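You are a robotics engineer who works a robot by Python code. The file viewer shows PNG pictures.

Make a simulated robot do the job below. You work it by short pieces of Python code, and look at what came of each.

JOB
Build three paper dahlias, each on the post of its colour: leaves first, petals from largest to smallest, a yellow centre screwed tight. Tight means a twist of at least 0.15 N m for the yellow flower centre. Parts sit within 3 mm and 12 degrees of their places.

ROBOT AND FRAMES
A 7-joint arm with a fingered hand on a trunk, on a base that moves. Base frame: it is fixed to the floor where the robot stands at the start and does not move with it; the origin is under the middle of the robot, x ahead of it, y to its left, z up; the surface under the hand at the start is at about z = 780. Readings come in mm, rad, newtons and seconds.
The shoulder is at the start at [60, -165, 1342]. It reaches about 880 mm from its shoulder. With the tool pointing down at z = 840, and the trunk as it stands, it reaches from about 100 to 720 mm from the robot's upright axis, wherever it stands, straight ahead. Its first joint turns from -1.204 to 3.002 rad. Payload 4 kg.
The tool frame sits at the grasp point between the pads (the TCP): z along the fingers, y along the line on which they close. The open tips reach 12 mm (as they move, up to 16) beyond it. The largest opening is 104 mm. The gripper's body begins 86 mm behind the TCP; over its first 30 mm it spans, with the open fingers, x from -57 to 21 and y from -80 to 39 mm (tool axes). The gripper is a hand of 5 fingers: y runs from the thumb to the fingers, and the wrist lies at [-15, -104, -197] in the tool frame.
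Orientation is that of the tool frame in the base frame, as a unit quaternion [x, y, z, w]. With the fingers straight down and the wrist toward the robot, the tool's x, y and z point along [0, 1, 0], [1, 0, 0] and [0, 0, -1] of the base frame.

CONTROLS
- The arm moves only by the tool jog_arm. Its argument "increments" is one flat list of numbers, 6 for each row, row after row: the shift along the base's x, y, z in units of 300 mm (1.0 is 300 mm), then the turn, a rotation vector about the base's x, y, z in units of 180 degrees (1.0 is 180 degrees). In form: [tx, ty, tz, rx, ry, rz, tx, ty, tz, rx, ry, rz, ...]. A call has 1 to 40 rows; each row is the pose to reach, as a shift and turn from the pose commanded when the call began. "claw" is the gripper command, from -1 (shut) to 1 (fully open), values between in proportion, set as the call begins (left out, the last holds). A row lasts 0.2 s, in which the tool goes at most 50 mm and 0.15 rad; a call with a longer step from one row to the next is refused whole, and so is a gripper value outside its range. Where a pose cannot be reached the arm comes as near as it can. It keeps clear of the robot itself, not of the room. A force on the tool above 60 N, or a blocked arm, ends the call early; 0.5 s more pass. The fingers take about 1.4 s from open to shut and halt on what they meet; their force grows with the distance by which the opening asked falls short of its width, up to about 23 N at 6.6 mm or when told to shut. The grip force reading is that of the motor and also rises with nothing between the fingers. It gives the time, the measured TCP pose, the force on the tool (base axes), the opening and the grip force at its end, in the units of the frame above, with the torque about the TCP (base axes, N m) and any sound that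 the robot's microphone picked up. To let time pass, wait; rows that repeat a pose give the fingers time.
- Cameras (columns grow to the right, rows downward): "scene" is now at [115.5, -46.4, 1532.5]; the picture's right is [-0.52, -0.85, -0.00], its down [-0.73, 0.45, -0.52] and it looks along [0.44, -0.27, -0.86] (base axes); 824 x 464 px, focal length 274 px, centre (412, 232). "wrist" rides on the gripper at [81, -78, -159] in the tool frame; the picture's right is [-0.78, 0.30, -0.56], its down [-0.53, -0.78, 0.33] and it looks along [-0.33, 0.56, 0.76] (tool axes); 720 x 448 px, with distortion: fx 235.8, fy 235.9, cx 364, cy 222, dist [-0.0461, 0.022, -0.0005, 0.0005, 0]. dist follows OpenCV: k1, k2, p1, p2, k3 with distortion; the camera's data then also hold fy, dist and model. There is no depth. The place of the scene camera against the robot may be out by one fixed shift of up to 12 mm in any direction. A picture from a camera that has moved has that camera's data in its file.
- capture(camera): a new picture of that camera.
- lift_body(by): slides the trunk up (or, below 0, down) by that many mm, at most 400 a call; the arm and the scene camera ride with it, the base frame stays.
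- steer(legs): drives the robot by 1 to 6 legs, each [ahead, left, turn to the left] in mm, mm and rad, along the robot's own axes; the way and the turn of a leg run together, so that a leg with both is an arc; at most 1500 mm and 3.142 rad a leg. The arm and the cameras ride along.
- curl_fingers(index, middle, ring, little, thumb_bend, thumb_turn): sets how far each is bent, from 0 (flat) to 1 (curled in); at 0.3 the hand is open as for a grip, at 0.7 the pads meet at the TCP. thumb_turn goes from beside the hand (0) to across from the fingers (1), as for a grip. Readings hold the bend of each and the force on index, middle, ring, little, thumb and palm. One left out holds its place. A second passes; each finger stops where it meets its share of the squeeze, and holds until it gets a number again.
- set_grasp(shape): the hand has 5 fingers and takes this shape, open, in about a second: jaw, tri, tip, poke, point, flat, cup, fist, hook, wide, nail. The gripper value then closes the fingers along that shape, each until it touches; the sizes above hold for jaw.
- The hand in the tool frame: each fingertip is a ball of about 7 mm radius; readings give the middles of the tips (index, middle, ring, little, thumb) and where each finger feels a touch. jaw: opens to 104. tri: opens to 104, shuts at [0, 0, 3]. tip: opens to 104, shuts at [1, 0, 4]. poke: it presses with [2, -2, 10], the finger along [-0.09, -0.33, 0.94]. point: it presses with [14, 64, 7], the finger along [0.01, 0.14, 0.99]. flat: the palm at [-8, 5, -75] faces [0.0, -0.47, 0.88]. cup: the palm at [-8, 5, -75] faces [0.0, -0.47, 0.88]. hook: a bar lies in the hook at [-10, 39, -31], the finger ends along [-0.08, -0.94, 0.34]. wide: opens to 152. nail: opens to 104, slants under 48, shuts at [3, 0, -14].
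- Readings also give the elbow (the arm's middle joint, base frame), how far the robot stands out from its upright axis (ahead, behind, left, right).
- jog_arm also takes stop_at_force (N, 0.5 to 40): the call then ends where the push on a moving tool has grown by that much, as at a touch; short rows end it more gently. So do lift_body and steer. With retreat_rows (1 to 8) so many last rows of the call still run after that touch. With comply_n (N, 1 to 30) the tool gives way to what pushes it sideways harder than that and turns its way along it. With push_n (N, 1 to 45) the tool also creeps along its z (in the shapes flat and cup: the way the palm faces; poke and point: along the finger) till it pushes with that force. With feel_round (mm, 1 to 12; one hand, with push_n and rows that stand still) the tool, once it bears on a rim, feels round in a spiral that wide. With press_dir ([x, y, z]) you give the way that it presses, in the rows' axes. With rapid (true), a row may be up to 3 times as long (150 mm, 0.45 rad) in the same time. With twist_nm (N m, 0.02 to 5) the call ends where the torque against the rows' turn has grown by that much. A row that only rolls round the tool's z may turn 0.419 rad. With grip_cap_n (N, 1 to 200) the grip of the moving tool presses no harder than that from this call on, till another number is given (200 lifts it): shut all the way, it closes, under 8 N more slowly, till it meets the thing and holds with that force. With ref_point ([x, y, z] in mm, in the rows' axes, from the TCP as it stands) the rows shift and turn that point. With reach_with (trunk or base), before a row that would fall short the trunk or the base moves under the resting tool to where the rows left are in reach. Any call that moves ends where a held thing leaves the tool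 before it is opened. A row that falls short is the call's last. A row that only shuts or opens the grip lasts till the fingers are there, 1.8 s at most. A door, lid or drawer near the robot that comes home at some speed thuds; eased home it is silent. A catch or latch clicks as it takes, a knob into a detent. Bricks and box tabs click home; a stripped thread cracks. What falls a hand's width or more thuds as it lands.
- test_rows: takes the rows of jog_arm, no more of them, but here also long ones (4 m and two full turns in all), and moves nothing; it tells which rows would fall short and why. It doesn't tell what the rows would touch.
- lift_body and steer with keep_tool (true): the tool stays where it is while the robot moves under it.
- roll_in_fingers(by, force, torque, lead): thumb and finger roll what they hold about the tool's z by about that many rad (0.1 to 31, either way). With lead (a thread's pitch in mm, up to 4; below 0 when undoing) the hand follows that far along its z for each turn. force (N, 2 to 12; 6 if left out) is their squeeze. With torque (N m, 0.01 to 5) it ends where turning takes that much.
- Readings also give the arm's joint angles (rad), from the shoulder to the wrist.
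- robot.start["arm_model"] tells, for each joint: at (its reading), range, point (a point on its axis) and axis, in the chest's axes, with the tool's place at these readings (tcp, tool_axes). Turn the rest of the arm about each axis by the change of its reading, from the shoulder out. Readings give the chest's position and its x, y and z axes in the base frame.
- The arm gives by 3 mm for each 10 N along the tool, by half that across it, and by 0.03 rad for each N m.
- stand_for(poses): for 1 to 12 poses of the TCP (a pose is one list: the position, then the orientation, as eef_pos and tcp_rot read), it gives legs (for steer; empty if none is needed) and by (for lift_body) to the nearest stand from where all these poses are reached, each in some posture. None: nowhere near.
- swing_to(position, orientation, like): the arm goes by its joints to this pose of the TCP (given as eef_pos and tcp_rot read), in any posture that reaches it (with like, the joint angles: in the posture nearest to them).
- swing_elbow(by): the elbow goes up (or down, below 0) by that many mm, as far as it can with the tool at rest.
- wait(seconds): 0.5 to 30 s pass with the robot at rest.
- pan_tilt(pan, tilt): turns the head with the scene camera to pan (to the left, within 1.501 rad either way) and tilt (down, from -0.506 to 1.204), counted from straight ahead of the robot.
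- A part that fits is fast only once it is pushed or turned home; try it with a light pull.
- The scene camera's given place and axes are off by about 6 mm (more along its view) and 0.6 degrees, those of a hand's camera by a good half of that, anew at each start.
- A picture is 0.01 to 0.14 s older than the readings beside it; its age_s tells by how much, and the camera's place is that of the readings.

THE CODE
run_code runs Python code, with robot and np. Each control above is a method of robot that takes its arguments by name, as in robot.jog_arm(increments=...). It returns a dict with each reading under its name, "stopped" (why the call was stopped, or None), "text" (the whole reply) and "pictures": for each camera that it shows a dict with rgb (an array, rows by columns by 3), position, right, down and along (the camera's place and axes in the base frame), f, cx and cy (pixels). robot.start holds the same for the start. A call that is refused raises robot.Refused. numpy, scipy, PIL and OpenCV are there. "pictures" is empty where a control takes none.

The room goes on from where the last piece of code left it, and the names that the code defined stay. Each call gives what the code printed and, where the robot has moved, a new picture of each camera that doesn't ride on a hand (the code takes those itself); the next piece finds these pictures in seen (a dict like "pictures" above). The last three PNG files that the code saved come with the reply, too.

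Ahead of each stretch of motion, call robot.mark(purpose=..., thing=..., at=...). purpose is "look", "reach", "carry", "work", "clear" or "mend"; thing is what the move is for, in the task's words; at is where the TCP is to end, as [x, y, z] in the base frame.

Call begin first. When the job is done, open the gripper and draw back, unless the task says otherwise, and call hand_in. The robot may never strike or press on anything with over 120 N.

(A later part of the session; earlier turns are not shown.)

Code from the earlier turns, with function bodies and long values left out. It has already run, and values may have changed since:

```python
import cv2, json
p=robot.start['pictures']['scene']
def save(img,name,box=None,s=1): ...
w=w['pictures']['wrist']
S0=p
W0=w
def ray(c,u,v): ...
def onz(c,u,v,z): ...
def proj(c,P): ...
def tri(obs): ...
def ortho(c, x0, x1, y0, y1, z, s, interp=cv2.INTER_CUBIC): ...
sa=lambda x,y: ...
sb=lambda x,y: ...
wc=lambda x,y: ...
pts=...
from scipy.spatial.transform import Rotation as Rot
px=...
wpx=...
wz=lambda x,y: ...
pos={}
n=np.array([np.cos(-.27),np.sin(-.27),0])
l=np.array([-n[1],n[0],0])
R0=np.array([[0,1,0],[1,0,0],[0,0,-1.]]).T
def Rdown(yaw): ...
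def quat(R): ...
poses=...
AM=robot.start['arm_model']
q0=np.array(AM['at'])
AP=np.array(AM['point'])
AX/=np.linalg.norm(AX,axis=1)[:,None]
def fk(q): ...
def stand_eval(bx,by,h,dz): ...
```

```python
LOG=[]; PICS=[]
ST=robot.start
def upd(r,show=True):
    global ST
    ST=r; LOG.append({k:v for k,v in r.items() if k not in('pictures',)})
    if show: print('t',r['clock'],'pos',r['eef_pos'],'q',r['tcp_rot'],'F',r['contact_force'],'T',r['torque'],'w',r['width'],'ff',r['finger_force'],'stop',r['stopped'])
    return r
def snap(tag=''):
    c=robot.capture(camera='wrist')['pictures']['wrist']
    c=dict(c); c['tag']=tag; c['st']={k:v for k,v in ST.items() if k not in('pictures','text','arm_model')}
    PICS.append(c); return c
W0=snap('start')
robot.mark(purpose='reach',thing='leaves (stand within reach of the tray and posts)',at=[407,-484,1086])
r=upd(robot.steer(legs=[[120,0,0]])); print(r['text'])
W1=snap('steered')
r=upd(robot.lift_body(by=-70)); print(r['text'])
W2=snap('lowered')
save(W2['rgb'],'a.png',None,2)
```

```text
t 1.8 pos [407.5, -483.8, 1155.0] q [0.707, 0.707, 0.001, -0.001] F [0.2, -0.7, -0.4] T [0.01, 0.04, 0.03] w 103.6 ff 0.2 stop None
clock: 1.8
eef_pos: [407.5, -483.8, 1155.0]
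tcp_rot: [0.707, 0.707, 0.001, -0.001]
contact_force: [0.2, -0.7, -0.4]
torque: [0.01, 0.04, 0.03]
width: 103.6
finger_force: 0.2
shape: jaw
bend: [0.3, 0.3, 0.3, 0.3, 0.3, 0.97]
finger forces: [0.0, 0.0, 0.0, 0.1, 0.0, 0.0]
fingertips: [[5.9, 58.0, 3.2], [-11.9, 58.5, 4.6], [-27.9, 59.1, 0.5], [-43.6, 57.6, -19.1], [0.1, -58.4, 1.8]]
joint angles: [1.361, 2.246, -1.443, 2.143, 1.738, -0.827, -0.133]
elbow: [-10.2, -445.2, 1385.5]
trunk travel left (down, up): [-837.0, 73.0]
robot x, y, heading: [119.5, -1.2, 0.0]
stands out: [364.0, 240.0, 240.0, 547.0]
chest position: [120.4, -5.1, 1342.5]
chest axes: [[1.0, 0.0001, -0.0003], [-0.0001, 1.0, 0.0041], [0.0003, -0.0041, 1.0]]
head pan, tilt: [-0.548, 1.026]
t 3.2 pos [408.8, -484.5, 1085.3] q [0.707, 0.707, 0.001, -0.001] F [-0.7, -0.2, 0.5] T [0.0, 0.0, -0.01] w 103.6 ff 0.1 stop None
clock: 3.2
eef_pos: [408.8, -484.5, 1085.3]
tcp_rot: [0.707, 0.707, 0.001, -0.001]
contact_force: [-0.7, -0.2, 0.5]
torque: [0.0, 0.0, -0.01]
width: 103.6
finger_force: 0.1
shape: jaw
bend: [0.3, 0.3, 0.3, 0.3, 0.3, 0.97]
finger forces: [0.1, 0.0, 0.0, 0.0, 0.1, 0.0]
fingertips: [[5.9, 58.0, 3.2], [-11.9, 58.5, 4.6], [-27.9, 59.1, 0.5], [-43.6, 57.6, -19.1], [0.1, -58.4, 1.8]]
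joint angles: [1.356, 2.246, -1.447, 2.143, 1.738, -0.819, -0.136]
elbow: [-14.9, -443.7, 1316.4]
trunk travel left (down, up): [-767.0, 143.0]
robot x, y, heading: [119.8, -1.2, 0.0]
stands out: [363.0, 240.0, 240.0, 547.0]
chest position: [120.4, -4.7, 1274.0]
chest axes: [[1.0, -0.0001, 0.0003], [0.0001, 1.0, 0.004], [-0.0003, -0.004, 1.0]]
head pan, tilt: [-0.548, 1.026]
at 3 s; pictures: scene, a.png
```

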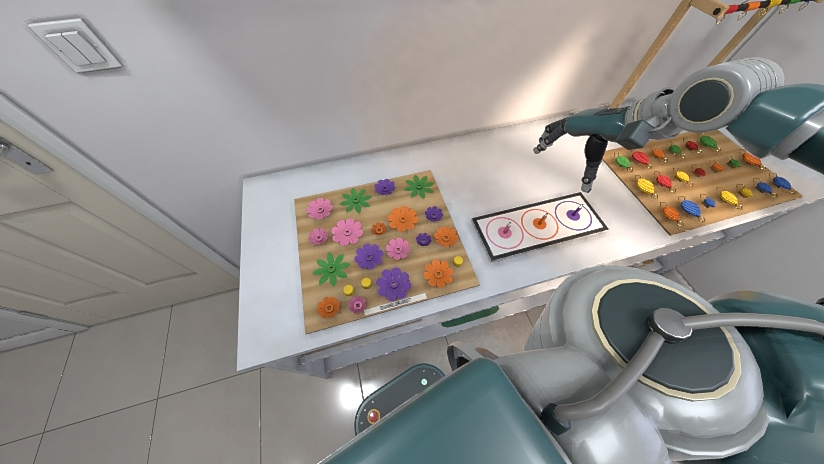

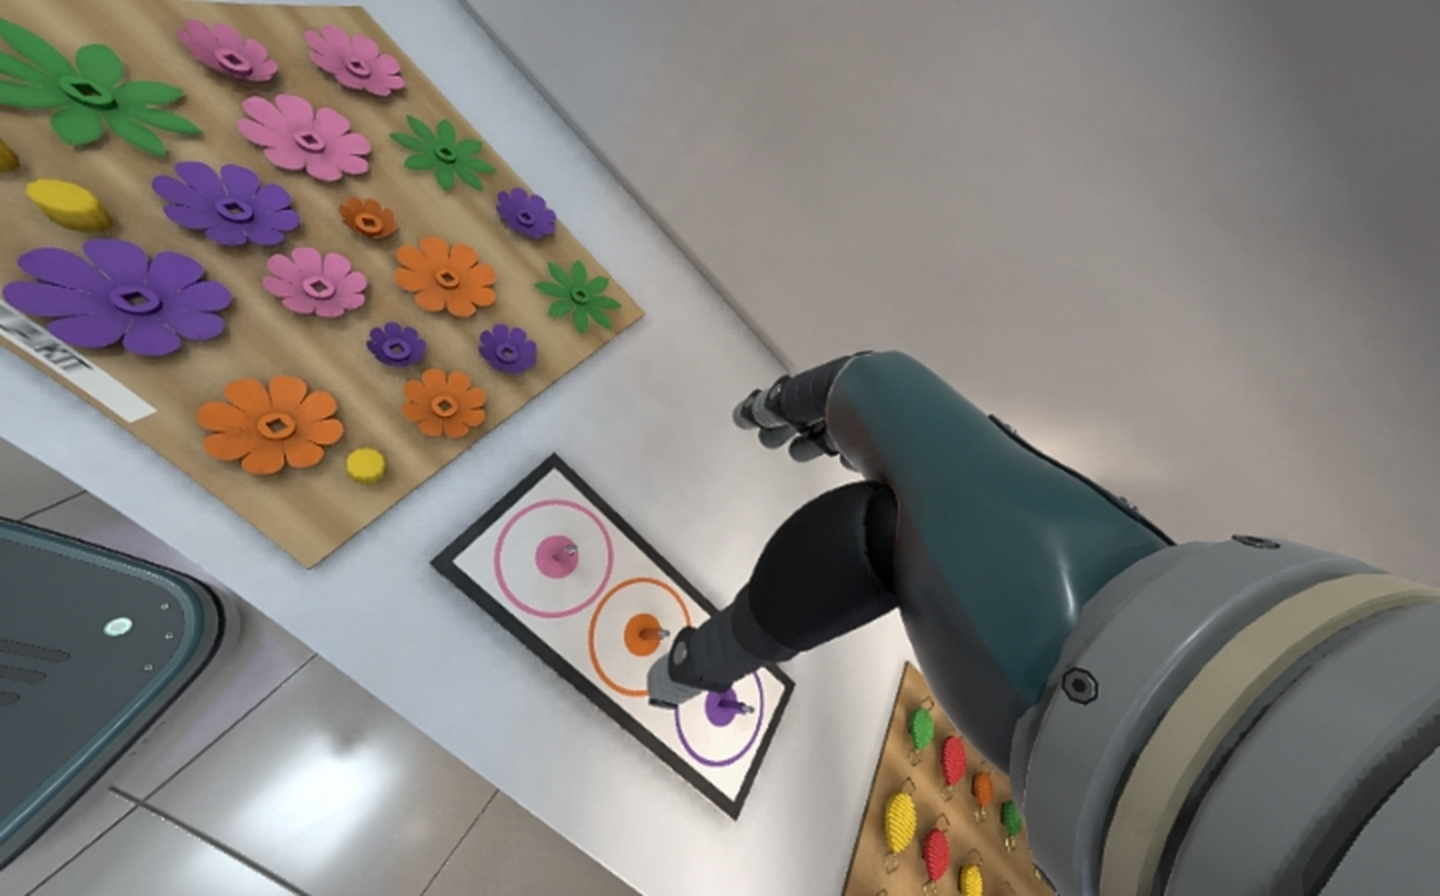

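```python
from scipy.spatial.transform import Slerp
from scipy.interpolate import CubicSpline, PchipInterpolator
def curR(): return Rot.from_quat(ST['tcp_rot']).as_matrix()
def curP(): return np.array(ST['eef_pos'],float)
def yawof(R): return float(np.degrees(np.arctan2(R[1,1],R[0,1])))
def claw(w): return float(np.clip(w/52-1,-1,1))
def rows_for(P,R=None,via=(),vmax=42,wmax=0.12,nmin=2,P0=None,Rs=None):
    P0=curP() if P0 is None else np.array(P0,float); Rs=curR() if Rs is None else Rs
    pts=np.array([P0,*via,P],float)
    rv=np.zeros(3) if R is None else Rot.from_matrix(R@Rs.T).as_rotvec()
    d=np.r_[0,np.cumsum(np.linalg.norm(np.diff(pts,axis=0),axis=1)+1e-6)]
    f=PchipInterpolator(d/d[-1],pts,axis=0)
    for N in range(nmin,41):
        t=np.arange(N+1)/N; a=0.3
        v=np.minimum(1,np.minimum((t[:-1]+.5/N)/a,(1-t[:-1]-.5/N)/a)); s=np.r_[0,np.cumsum(v)]; s/=s[-1]
        Q=f(s)
        if np.linalg.norm(np.diff(Q,axis=0),axis=1).max()<=vmax and np.linalg.norm(rv)*np.diff(s).max()<=wmax: break
    return np.hstack([(Q[1:]-P0)/300, np.outer(s[1:],rv)/np.pi])
def flat(rows): return [float(x) for x in np.asarray(rows).ravel()]
def go(P,R=None,via=(),w=None,vmax=42,wmax=0.12,nmin=2,show=True,**kw):
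    rows=rows_for(P,R,via,vmax,wmax,nmin)
    if w is not None: kw['claw']=claw(w)
    return upd(robot.jog_arm(increments=flat(rows),**kw),show)
T=600*n-535*l+np.array([0,0,895])
print(T, robot.test_rows(increments=flat(rows_for(T,Rdown(-15))))['text'])
robot.mark(purpose='look',thing='posts',at=[float(x) for x in T])
r=upd(robot.set_grasp(shape='nail')); print(r['fingertips'],r['bend'])
W3=snap('nail open')
r=go(T,Rdown(-15),w=36); print(r['text'])
W4=snap('posts')
save(W4['rgb'],'a.png',None,2)
```

```text
[ 435.56 -675.66  895.  ] every row is in reach
fingertips at the last pose, as now bent (base frame): [[492.0, -683.0, 893.0], [489.0, -700.0, 892.0], [484.0, -716.0, 896.0], [478.0, -730.0, 915.0], [377.0, -659.0, 894.0]]
t 4.1 pos [408.4, -484.3, 1085.3] q [0.707, 0.707, 0.001, -0.001] F [0.2, -0.9, 0.6] T [0.02, 0.04, 0.02] w 103.0 ff 0.0 stop None
[[1.4, 58.5, 2.5], [-8.3, -3.2, -43.2], [-24.3, -8.1, -50.1], [-37.3, -7.5, -56.4], [0.1, -58.4, 1.8]] [0.31, 0.9, 0.92, 0.92, 0.3, 0.97]
t 6.8 pos [435.9, -676.0, 895.6] q [0.793, 0.609, -0.001, 0.0] F [0.3, 0.3, 1.0] T [-0.02, 0.0, -0.04] w 35.9 ff 0.1 stop None
clock: 6.8
eef_pos: [435.9, -676.0, 895.6]
tcp_rot: [0.793, 0.609, -0.001, 0.0]
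contact_force: [0.3, 0.3, 1.0]
torque: [-0.02, 0.0, -0.04]
width: 35.9
finger_force: 0.1
shape: nail
bend: [0.67, 0.93, 0.95, 0.96, 0.47, 1.0]
finger forces: [0.1, 0.0, 0.1, 0.0, 0.0, 0.0]
fingertips: [[1.7, 24.8, -13.9], [-9.3, -4.3, -47.3], [-24.5, -7.7, -55.4], [-35.4, -8.0, -61.2], [2.4, -26.2, -14.8]]
joint angles: [1.595, 1.838, -2.159, 1.328, 2.122, -0.429, -0.611]
elbow: [109.6, -498.3, 1256.6]
joints allow a turn about the tool's z of: [0.0, -0.524]
trunk travel left (down, up): [-767.0, 143.0]
robot x, y, heading: [119.7, -1.2, 0.0]
stands out: [381.0, 240.0, 240.0, 742.0]
chest position: [121.5, -6.4, 1273.7]
chest axes: [[1.0, -0.0001, -0.0003], [0.0001, 1.0, 0.0048], [0.0003, -0.0048, 1.0]]
head pan, tilt: [-0.548, 1.026]
at 7 s; pictures: scene, a.png
```

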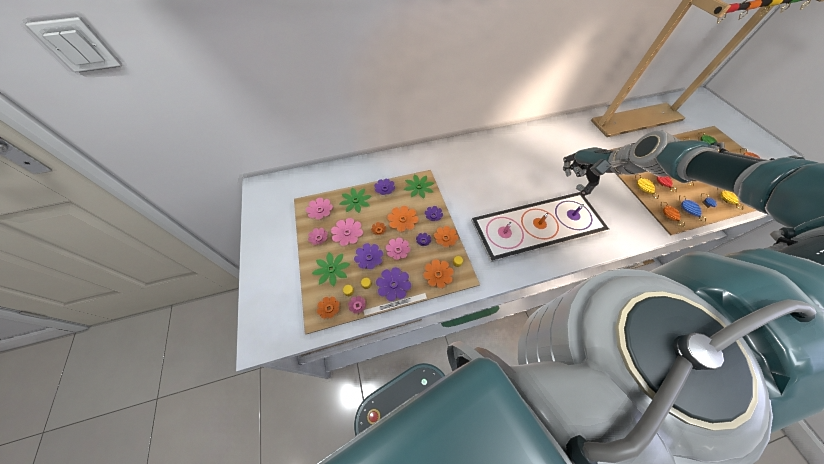

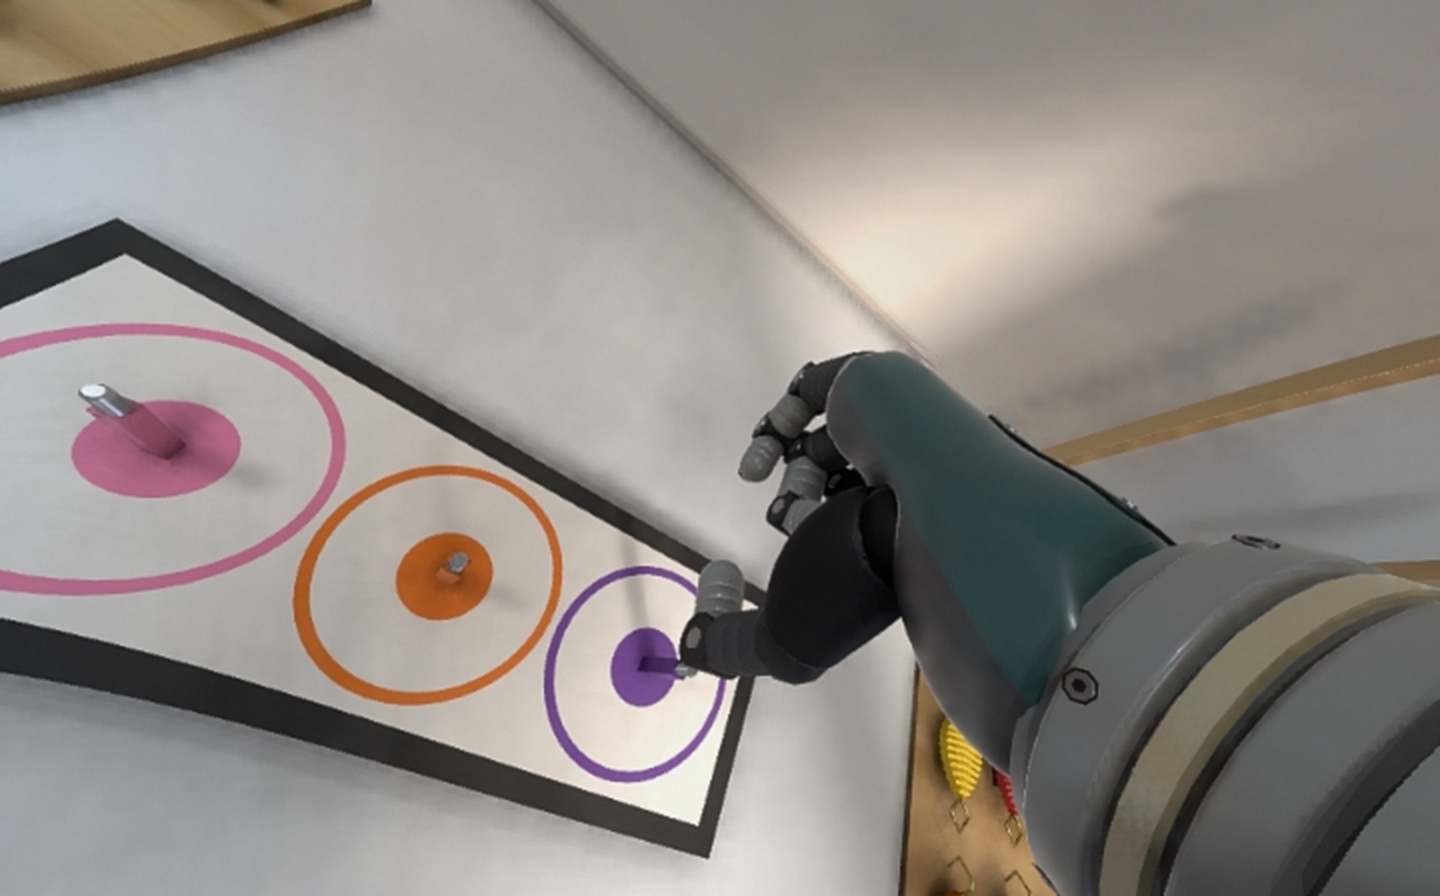

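```python
def tile(imgs,cols=None):
    h=max(i.shape[0] for i in imgs); w_=max(i.shape[1] for i in imgs); cols=cols or len(imgs)
    rows=(len(imgs)+cols-1)//cols
    out=np.zeros((rows*(h+4),cols*(w_+4),3),np.uint8)
    for k,i in enumerate(imgs):
        r_,c_=divmod(k,cols); out[r_*(h+4):r_*(h+4)+i.shape[0],c_*(w_+4):c_*(w_+4)+i.shape[1]]=i
    return out
def crop(c,u,v,h,s):
    u=int(round(u));v=int(round(v))
    im=cv2.copyMakeBorder(c['rgb'],h,h,h,h,cv2.BORDER_CONSTANT)[v:v+2*h,u:u+2*h]
    return cv2.resize(im,None,fx=s,fy=s,interpolation=cv2.INTER_CUBIC)
save(tile([crop(W4,66,212,32,9),crop(W4,225,286,18,16),crop(W4,332,333,18,16)]),'a.png')
save(tile([crop(W4,375,260,60,7),crop(W3,375,260,100,4)]),'b.png')
for nm,obs in {'pinkbase':[(W4,*wc(156,447)),(W2,*wc(557,556)),(W0,*wc(591,472))],'orbase':[(W4,*wc(444,576)),(W2,*wc(643,635)),(W0,*wc(657,538))],
 'pinktop':[(W4,*wc(94,391)),(W2,*wc(572,549))],'ortop':[(W4,*wc(458,561)),(W2,*wc(665,632))],'cardFL':[(W4,*wc(118,218)),(W2,*wc(554,453)),(W0,*wc(587,394))],'cardNR':[(W4,*wc(709,858)),(W2,*wc(737,820))]}.items():
    print(nm,*tri(obs))
save(ortho(W4,300,560,-780,-380,795,3.5),'c.png')
```

```text
pinkbase [ 440.24 -478.24  795.69] [1.86, 0.32, 1.86]
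orbase [ 411.22 -586.92  794.25] [1.65, 0.35, 1.66]
pinktop [ 440.07 -478.58  841.7 ] [0.68, 0.68]
ortop [ 412.94 -589.3   834.22] [0.99, 0.99]
cardFL [ 529.22 -427.25  792.26] [0.47, 1.27, 1.61]
cardNR [ 296.2  -744.83  798.33] [1.28, 1.28]
at 7 s; pictures: a.png, b.png, c.png
```

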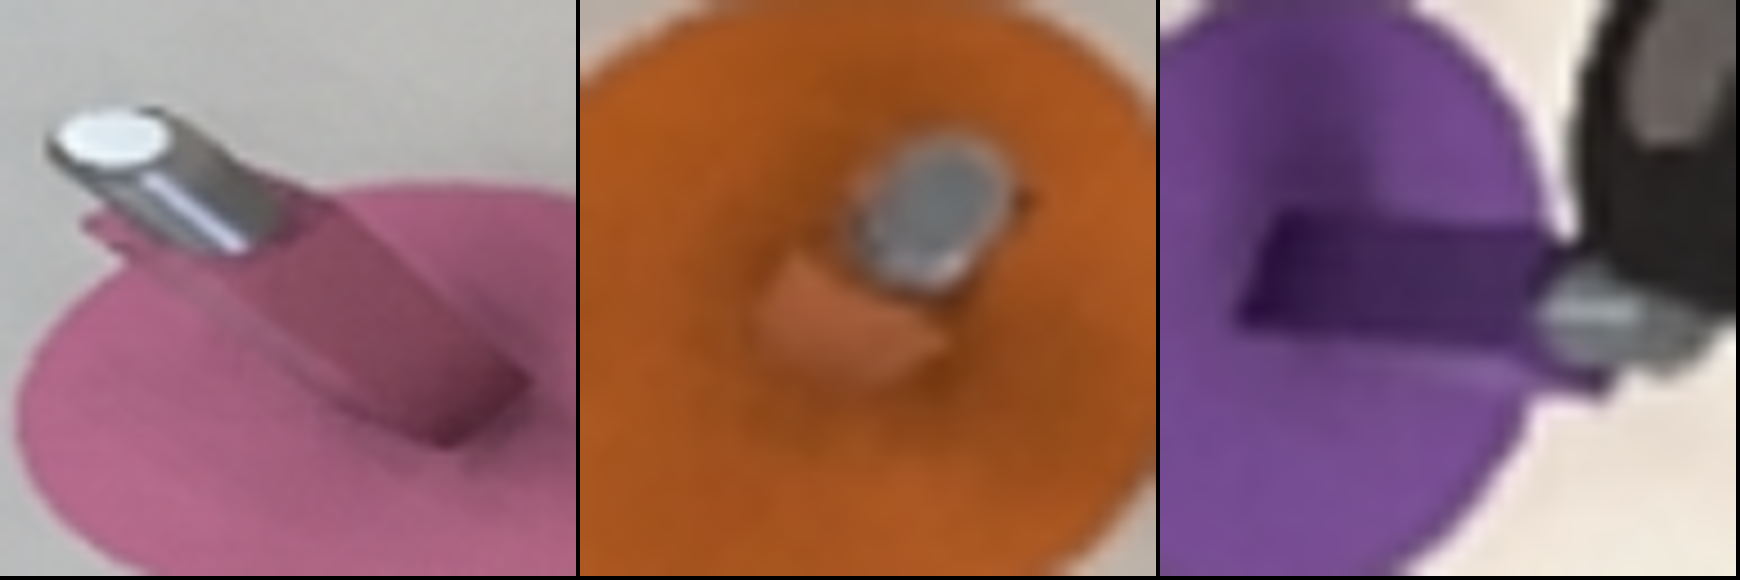

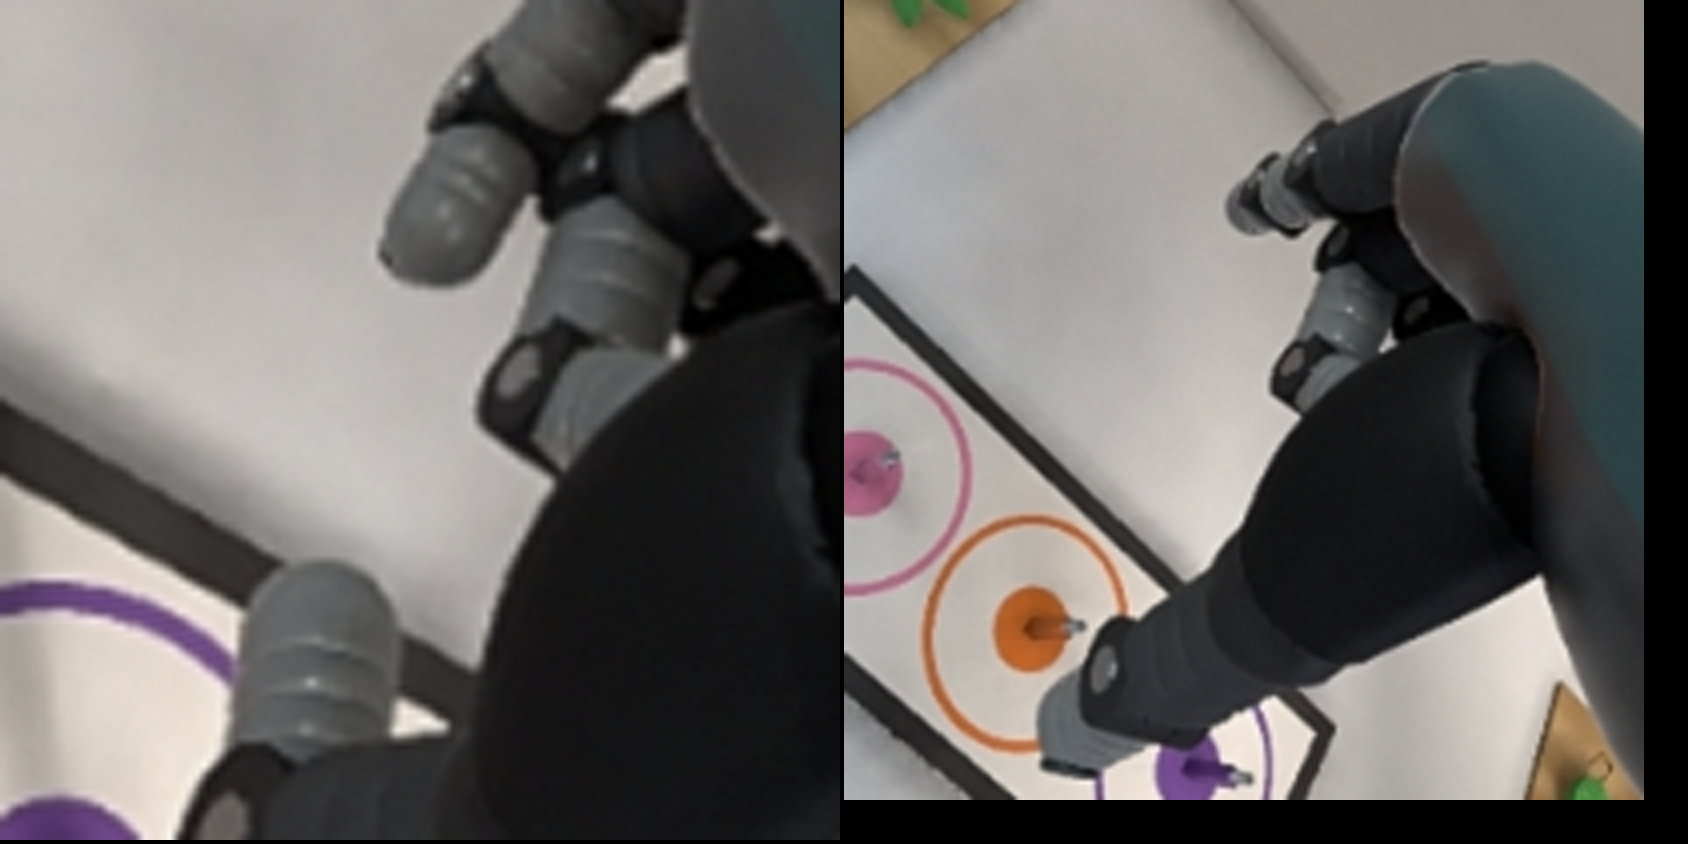

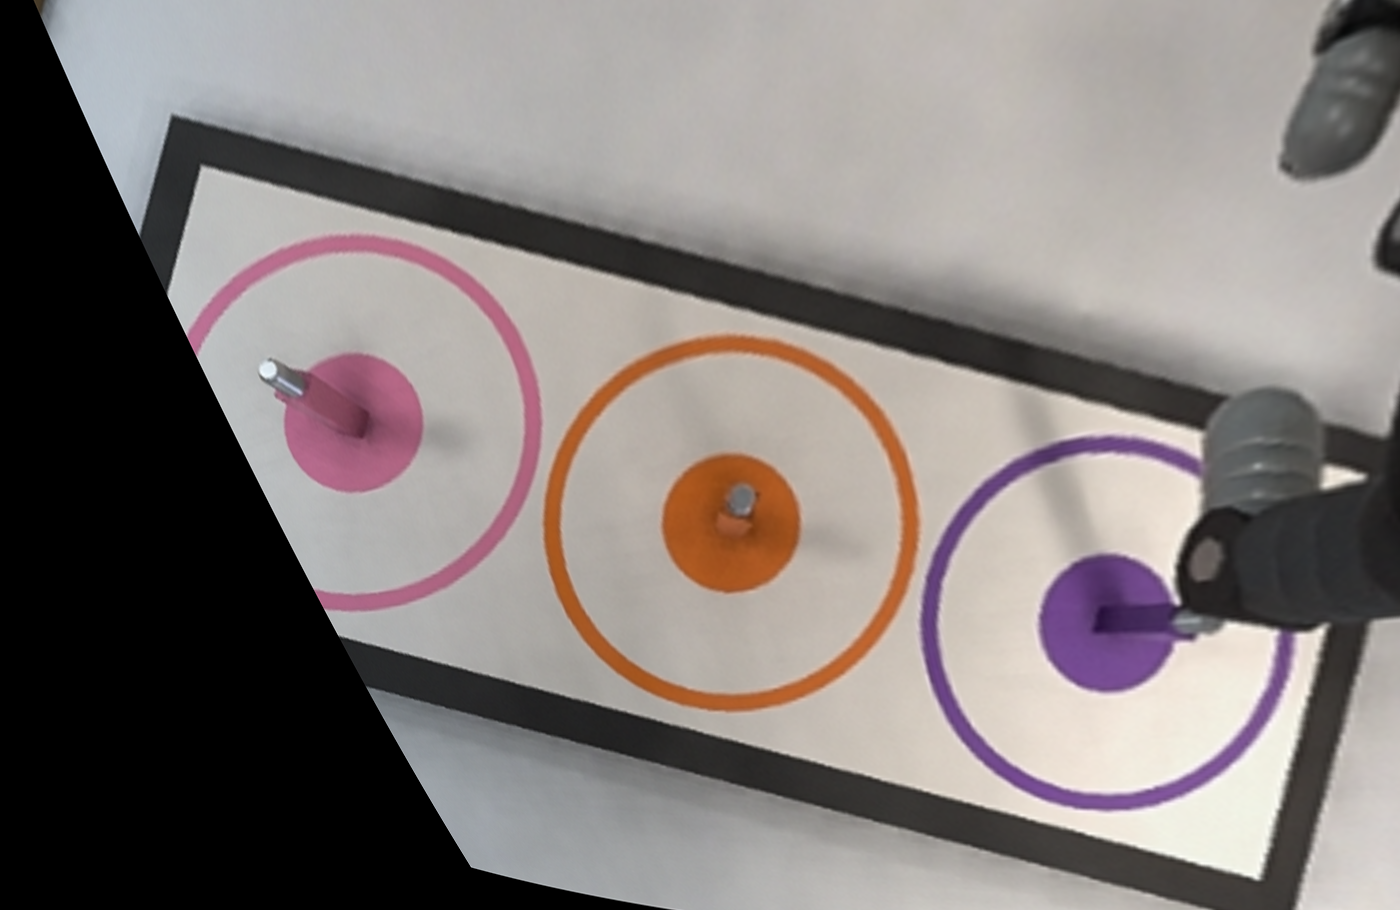

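```python
robot.mark(purpose='reach',thing='leaves',at=[720,-354,840])
go([585,-505,880],Rdown(-15)); W5=snap('mid')
r=go([720,-354,840],Rdown(-15)); W6=snap('over L3'); print(r['text'])
save(W5['rgb'],'a.png',None,2);save(W6['rgb'],'b.png',None,2)
```

```text
t 9.6 pos [584.3, -503.6, 880.0] q [0.793, 0.61, -0.002, 0.001] F [-0.1, -0.2, 0.5] T [-0.02, 0.02, -0.02] w 35.9 ff 0.1 stop None
t 11.4 pos [718.5, -353.0, 839.4] q [0.793, 0.609, 0.001, 0.0] F [-0.4, -0.4, -0.6] T [-0.01, 0.0, 0.0] w 35.9 ff 0.0 stop None
clock: 11.4
eef_pos: [718.5, -353.0, 839.4]
tcp_rot: [0.793, 0.609, 0.001, 0.0]
contact_force: [-0.4, -0.4, -0.6]
torque: [-0.01, 0.0, 0.0]
width: 35.9
finger_force: 0.0
shape: nail
bend: [0.67, 0.93, 0.95, 0.96, 0.47, 1.0]
finger forces: [0.0, 0.1, 0.1, 0.0, 0.0, 0.1]
fingertips: [[1.7, 24.8, -13.9], [-9.3, -4.3, -47.3], [-24.5, -7.7, -55.4], [-35.4, -8.0, -61.2], [2.4, -26.2, -14.8]]
joint angles: [1.302, 1.019, -1.904, 1.452, 0.716, -0.635, 1.293]
elbow: [365.4, -446.0, 1212.2]
joints allow a turn about the tool's z of: [2.094, -0.349]
trunk travel left (down, up): [-767.0, 143.0]
robot x, y, heading: [119.7, -1.2, 0.0]
stands out: [665.0, 240.0, 240.0, 519.0]
chest position: [122.9, -4.1, 1273.8]
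chest axes: [[1.0, -0.0001, -0.0025], [0.0001, 1.0, 0.0035], [0.0025, -0.0035, 1.0]]
head pan, tilt: [-0.548, 1.026]
at 11 s; pictures: scene, a.png, b.png
```

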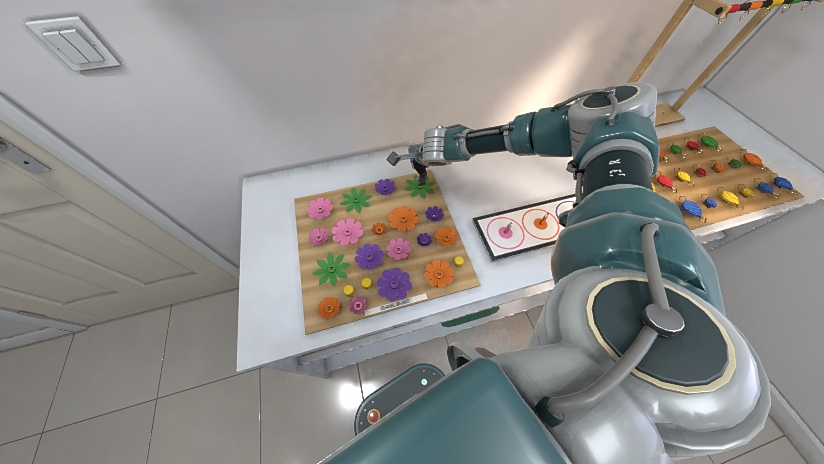

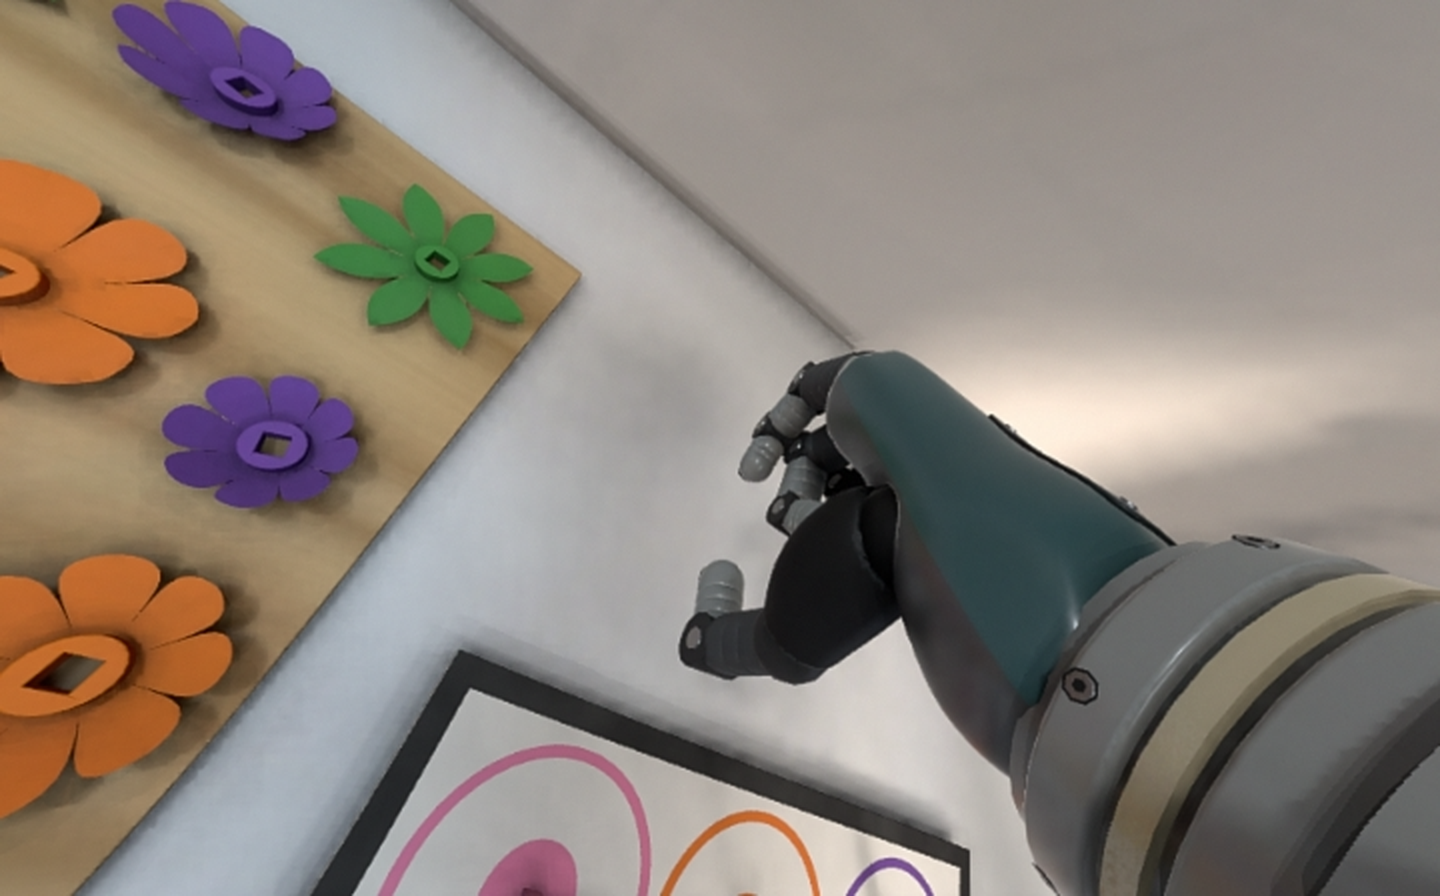

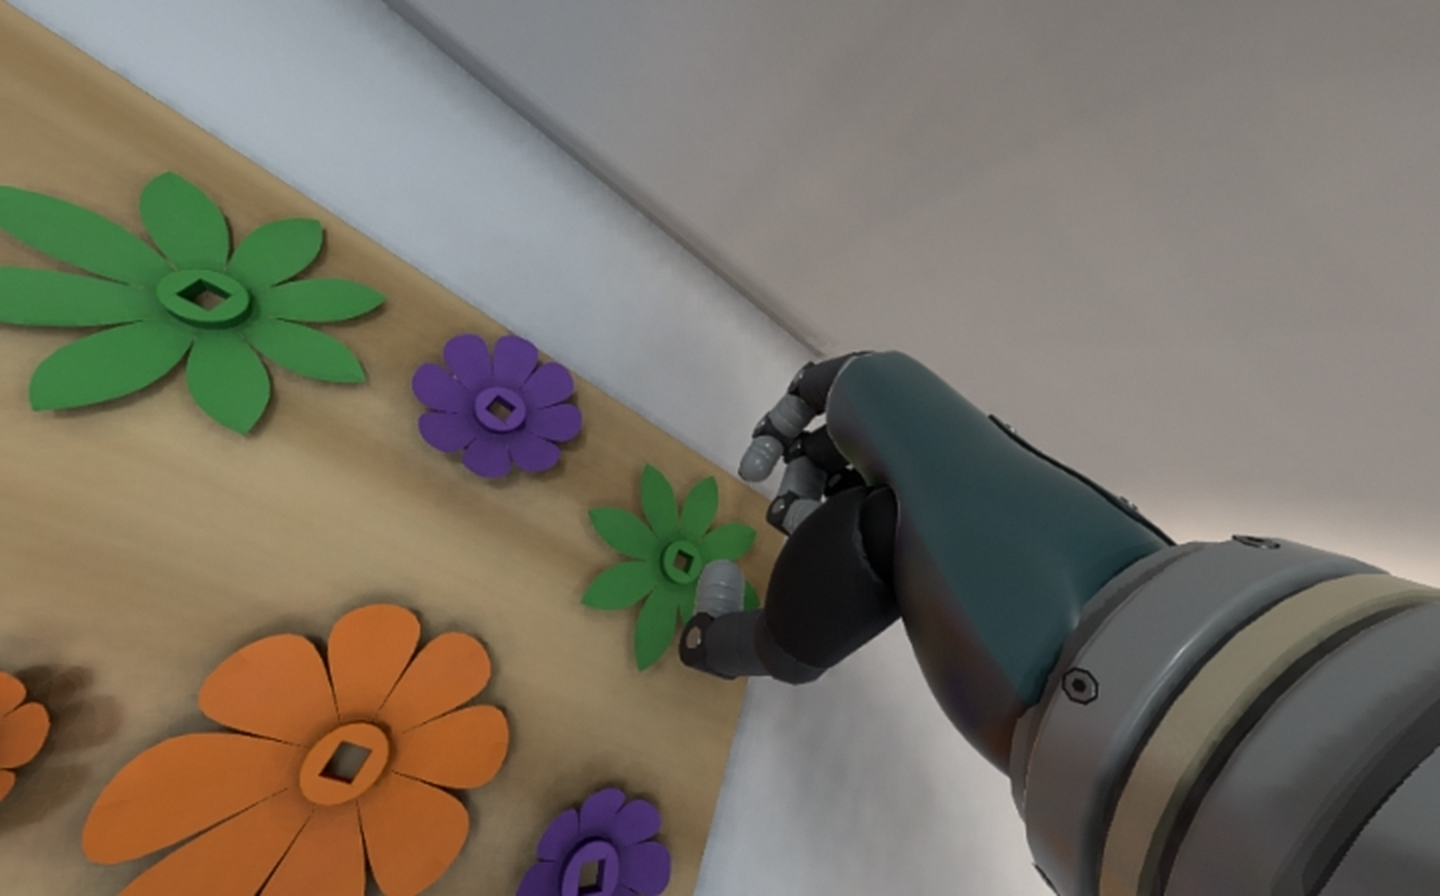

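```python
for nm,obs in {'L3':[(W6,*wc(683,561)),(W5,*wc(437,261)),(W2,*wc(580,295))],'V3':[(W6,*wc(501,408)),(W5,*wc(244,89))],'V4':[(W6,*wc(591,877)),(W5,*wc(272,444))],
 'L3tip':[(W6,*wc(582,602)),(W5,*wc(314,257))],'L3tip2':[(W6,*wc(642,670)),(W5,*wc(369,324))],'L3tip3':[(W6,*wc(648,464)),(W5,*wc(415,184))]}.items():
    print(nm,*tri(obs))
def opatch(c,P,h,s,z=None):
    return ortho(c,P[0]-h,P[0]+h,P[1]-h,P[1]+h,P[2] if z is None else z,s)
ims=[]
for c,uv in [(W6,(683,561)),(W5,(437,261)),(W6,(204,295)),(W6,(344,763)),(W6,(501,408)),(W5,(244,89)),(W5,(272,444)),(W5,(66,675))]:
    P=onz(c,*wc(*uv),793); print(P); ims.append(opatch(c,P,55,4))
save(tile(ims,4),'a.png')
save(tile([crop(W5,130,220,55,8),crop(W5,112,38,65,7)]),'b.png')
```

```text
L3 [ 715.34 -358.98  792.9 ] [1.1, 1.65, 2.72]
V3 [ 762.85 -261.7   793.08] [0.02, 0.02]
V4 [ 597.28 -339.09  793.01] [0.1, 0.1]
L3tip [ 689.94 -315.95  790.91] [0.18, 0.18]
L3tip2 [ 666.11 -347.5   791.61] [0.1, 0.1]
L3tip3 [ 760.14 -334.2   791.66] [0.12, 0.12]
[ 715.97 -360.01  793.  ]
[ 716.33 -360.33  793.  ]
[ 767.75 -161.63  793.  ]
[ 631.85 -252.82  793.  ]
[ 762.91 -261.71  793.  ]
[ 762.9  -261.64  793.  ]
[ 597.36 -339.15  793.  ]
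[ 514.01 -328.    793.  ]
at 11 s; pictures: a.png, b.png
```

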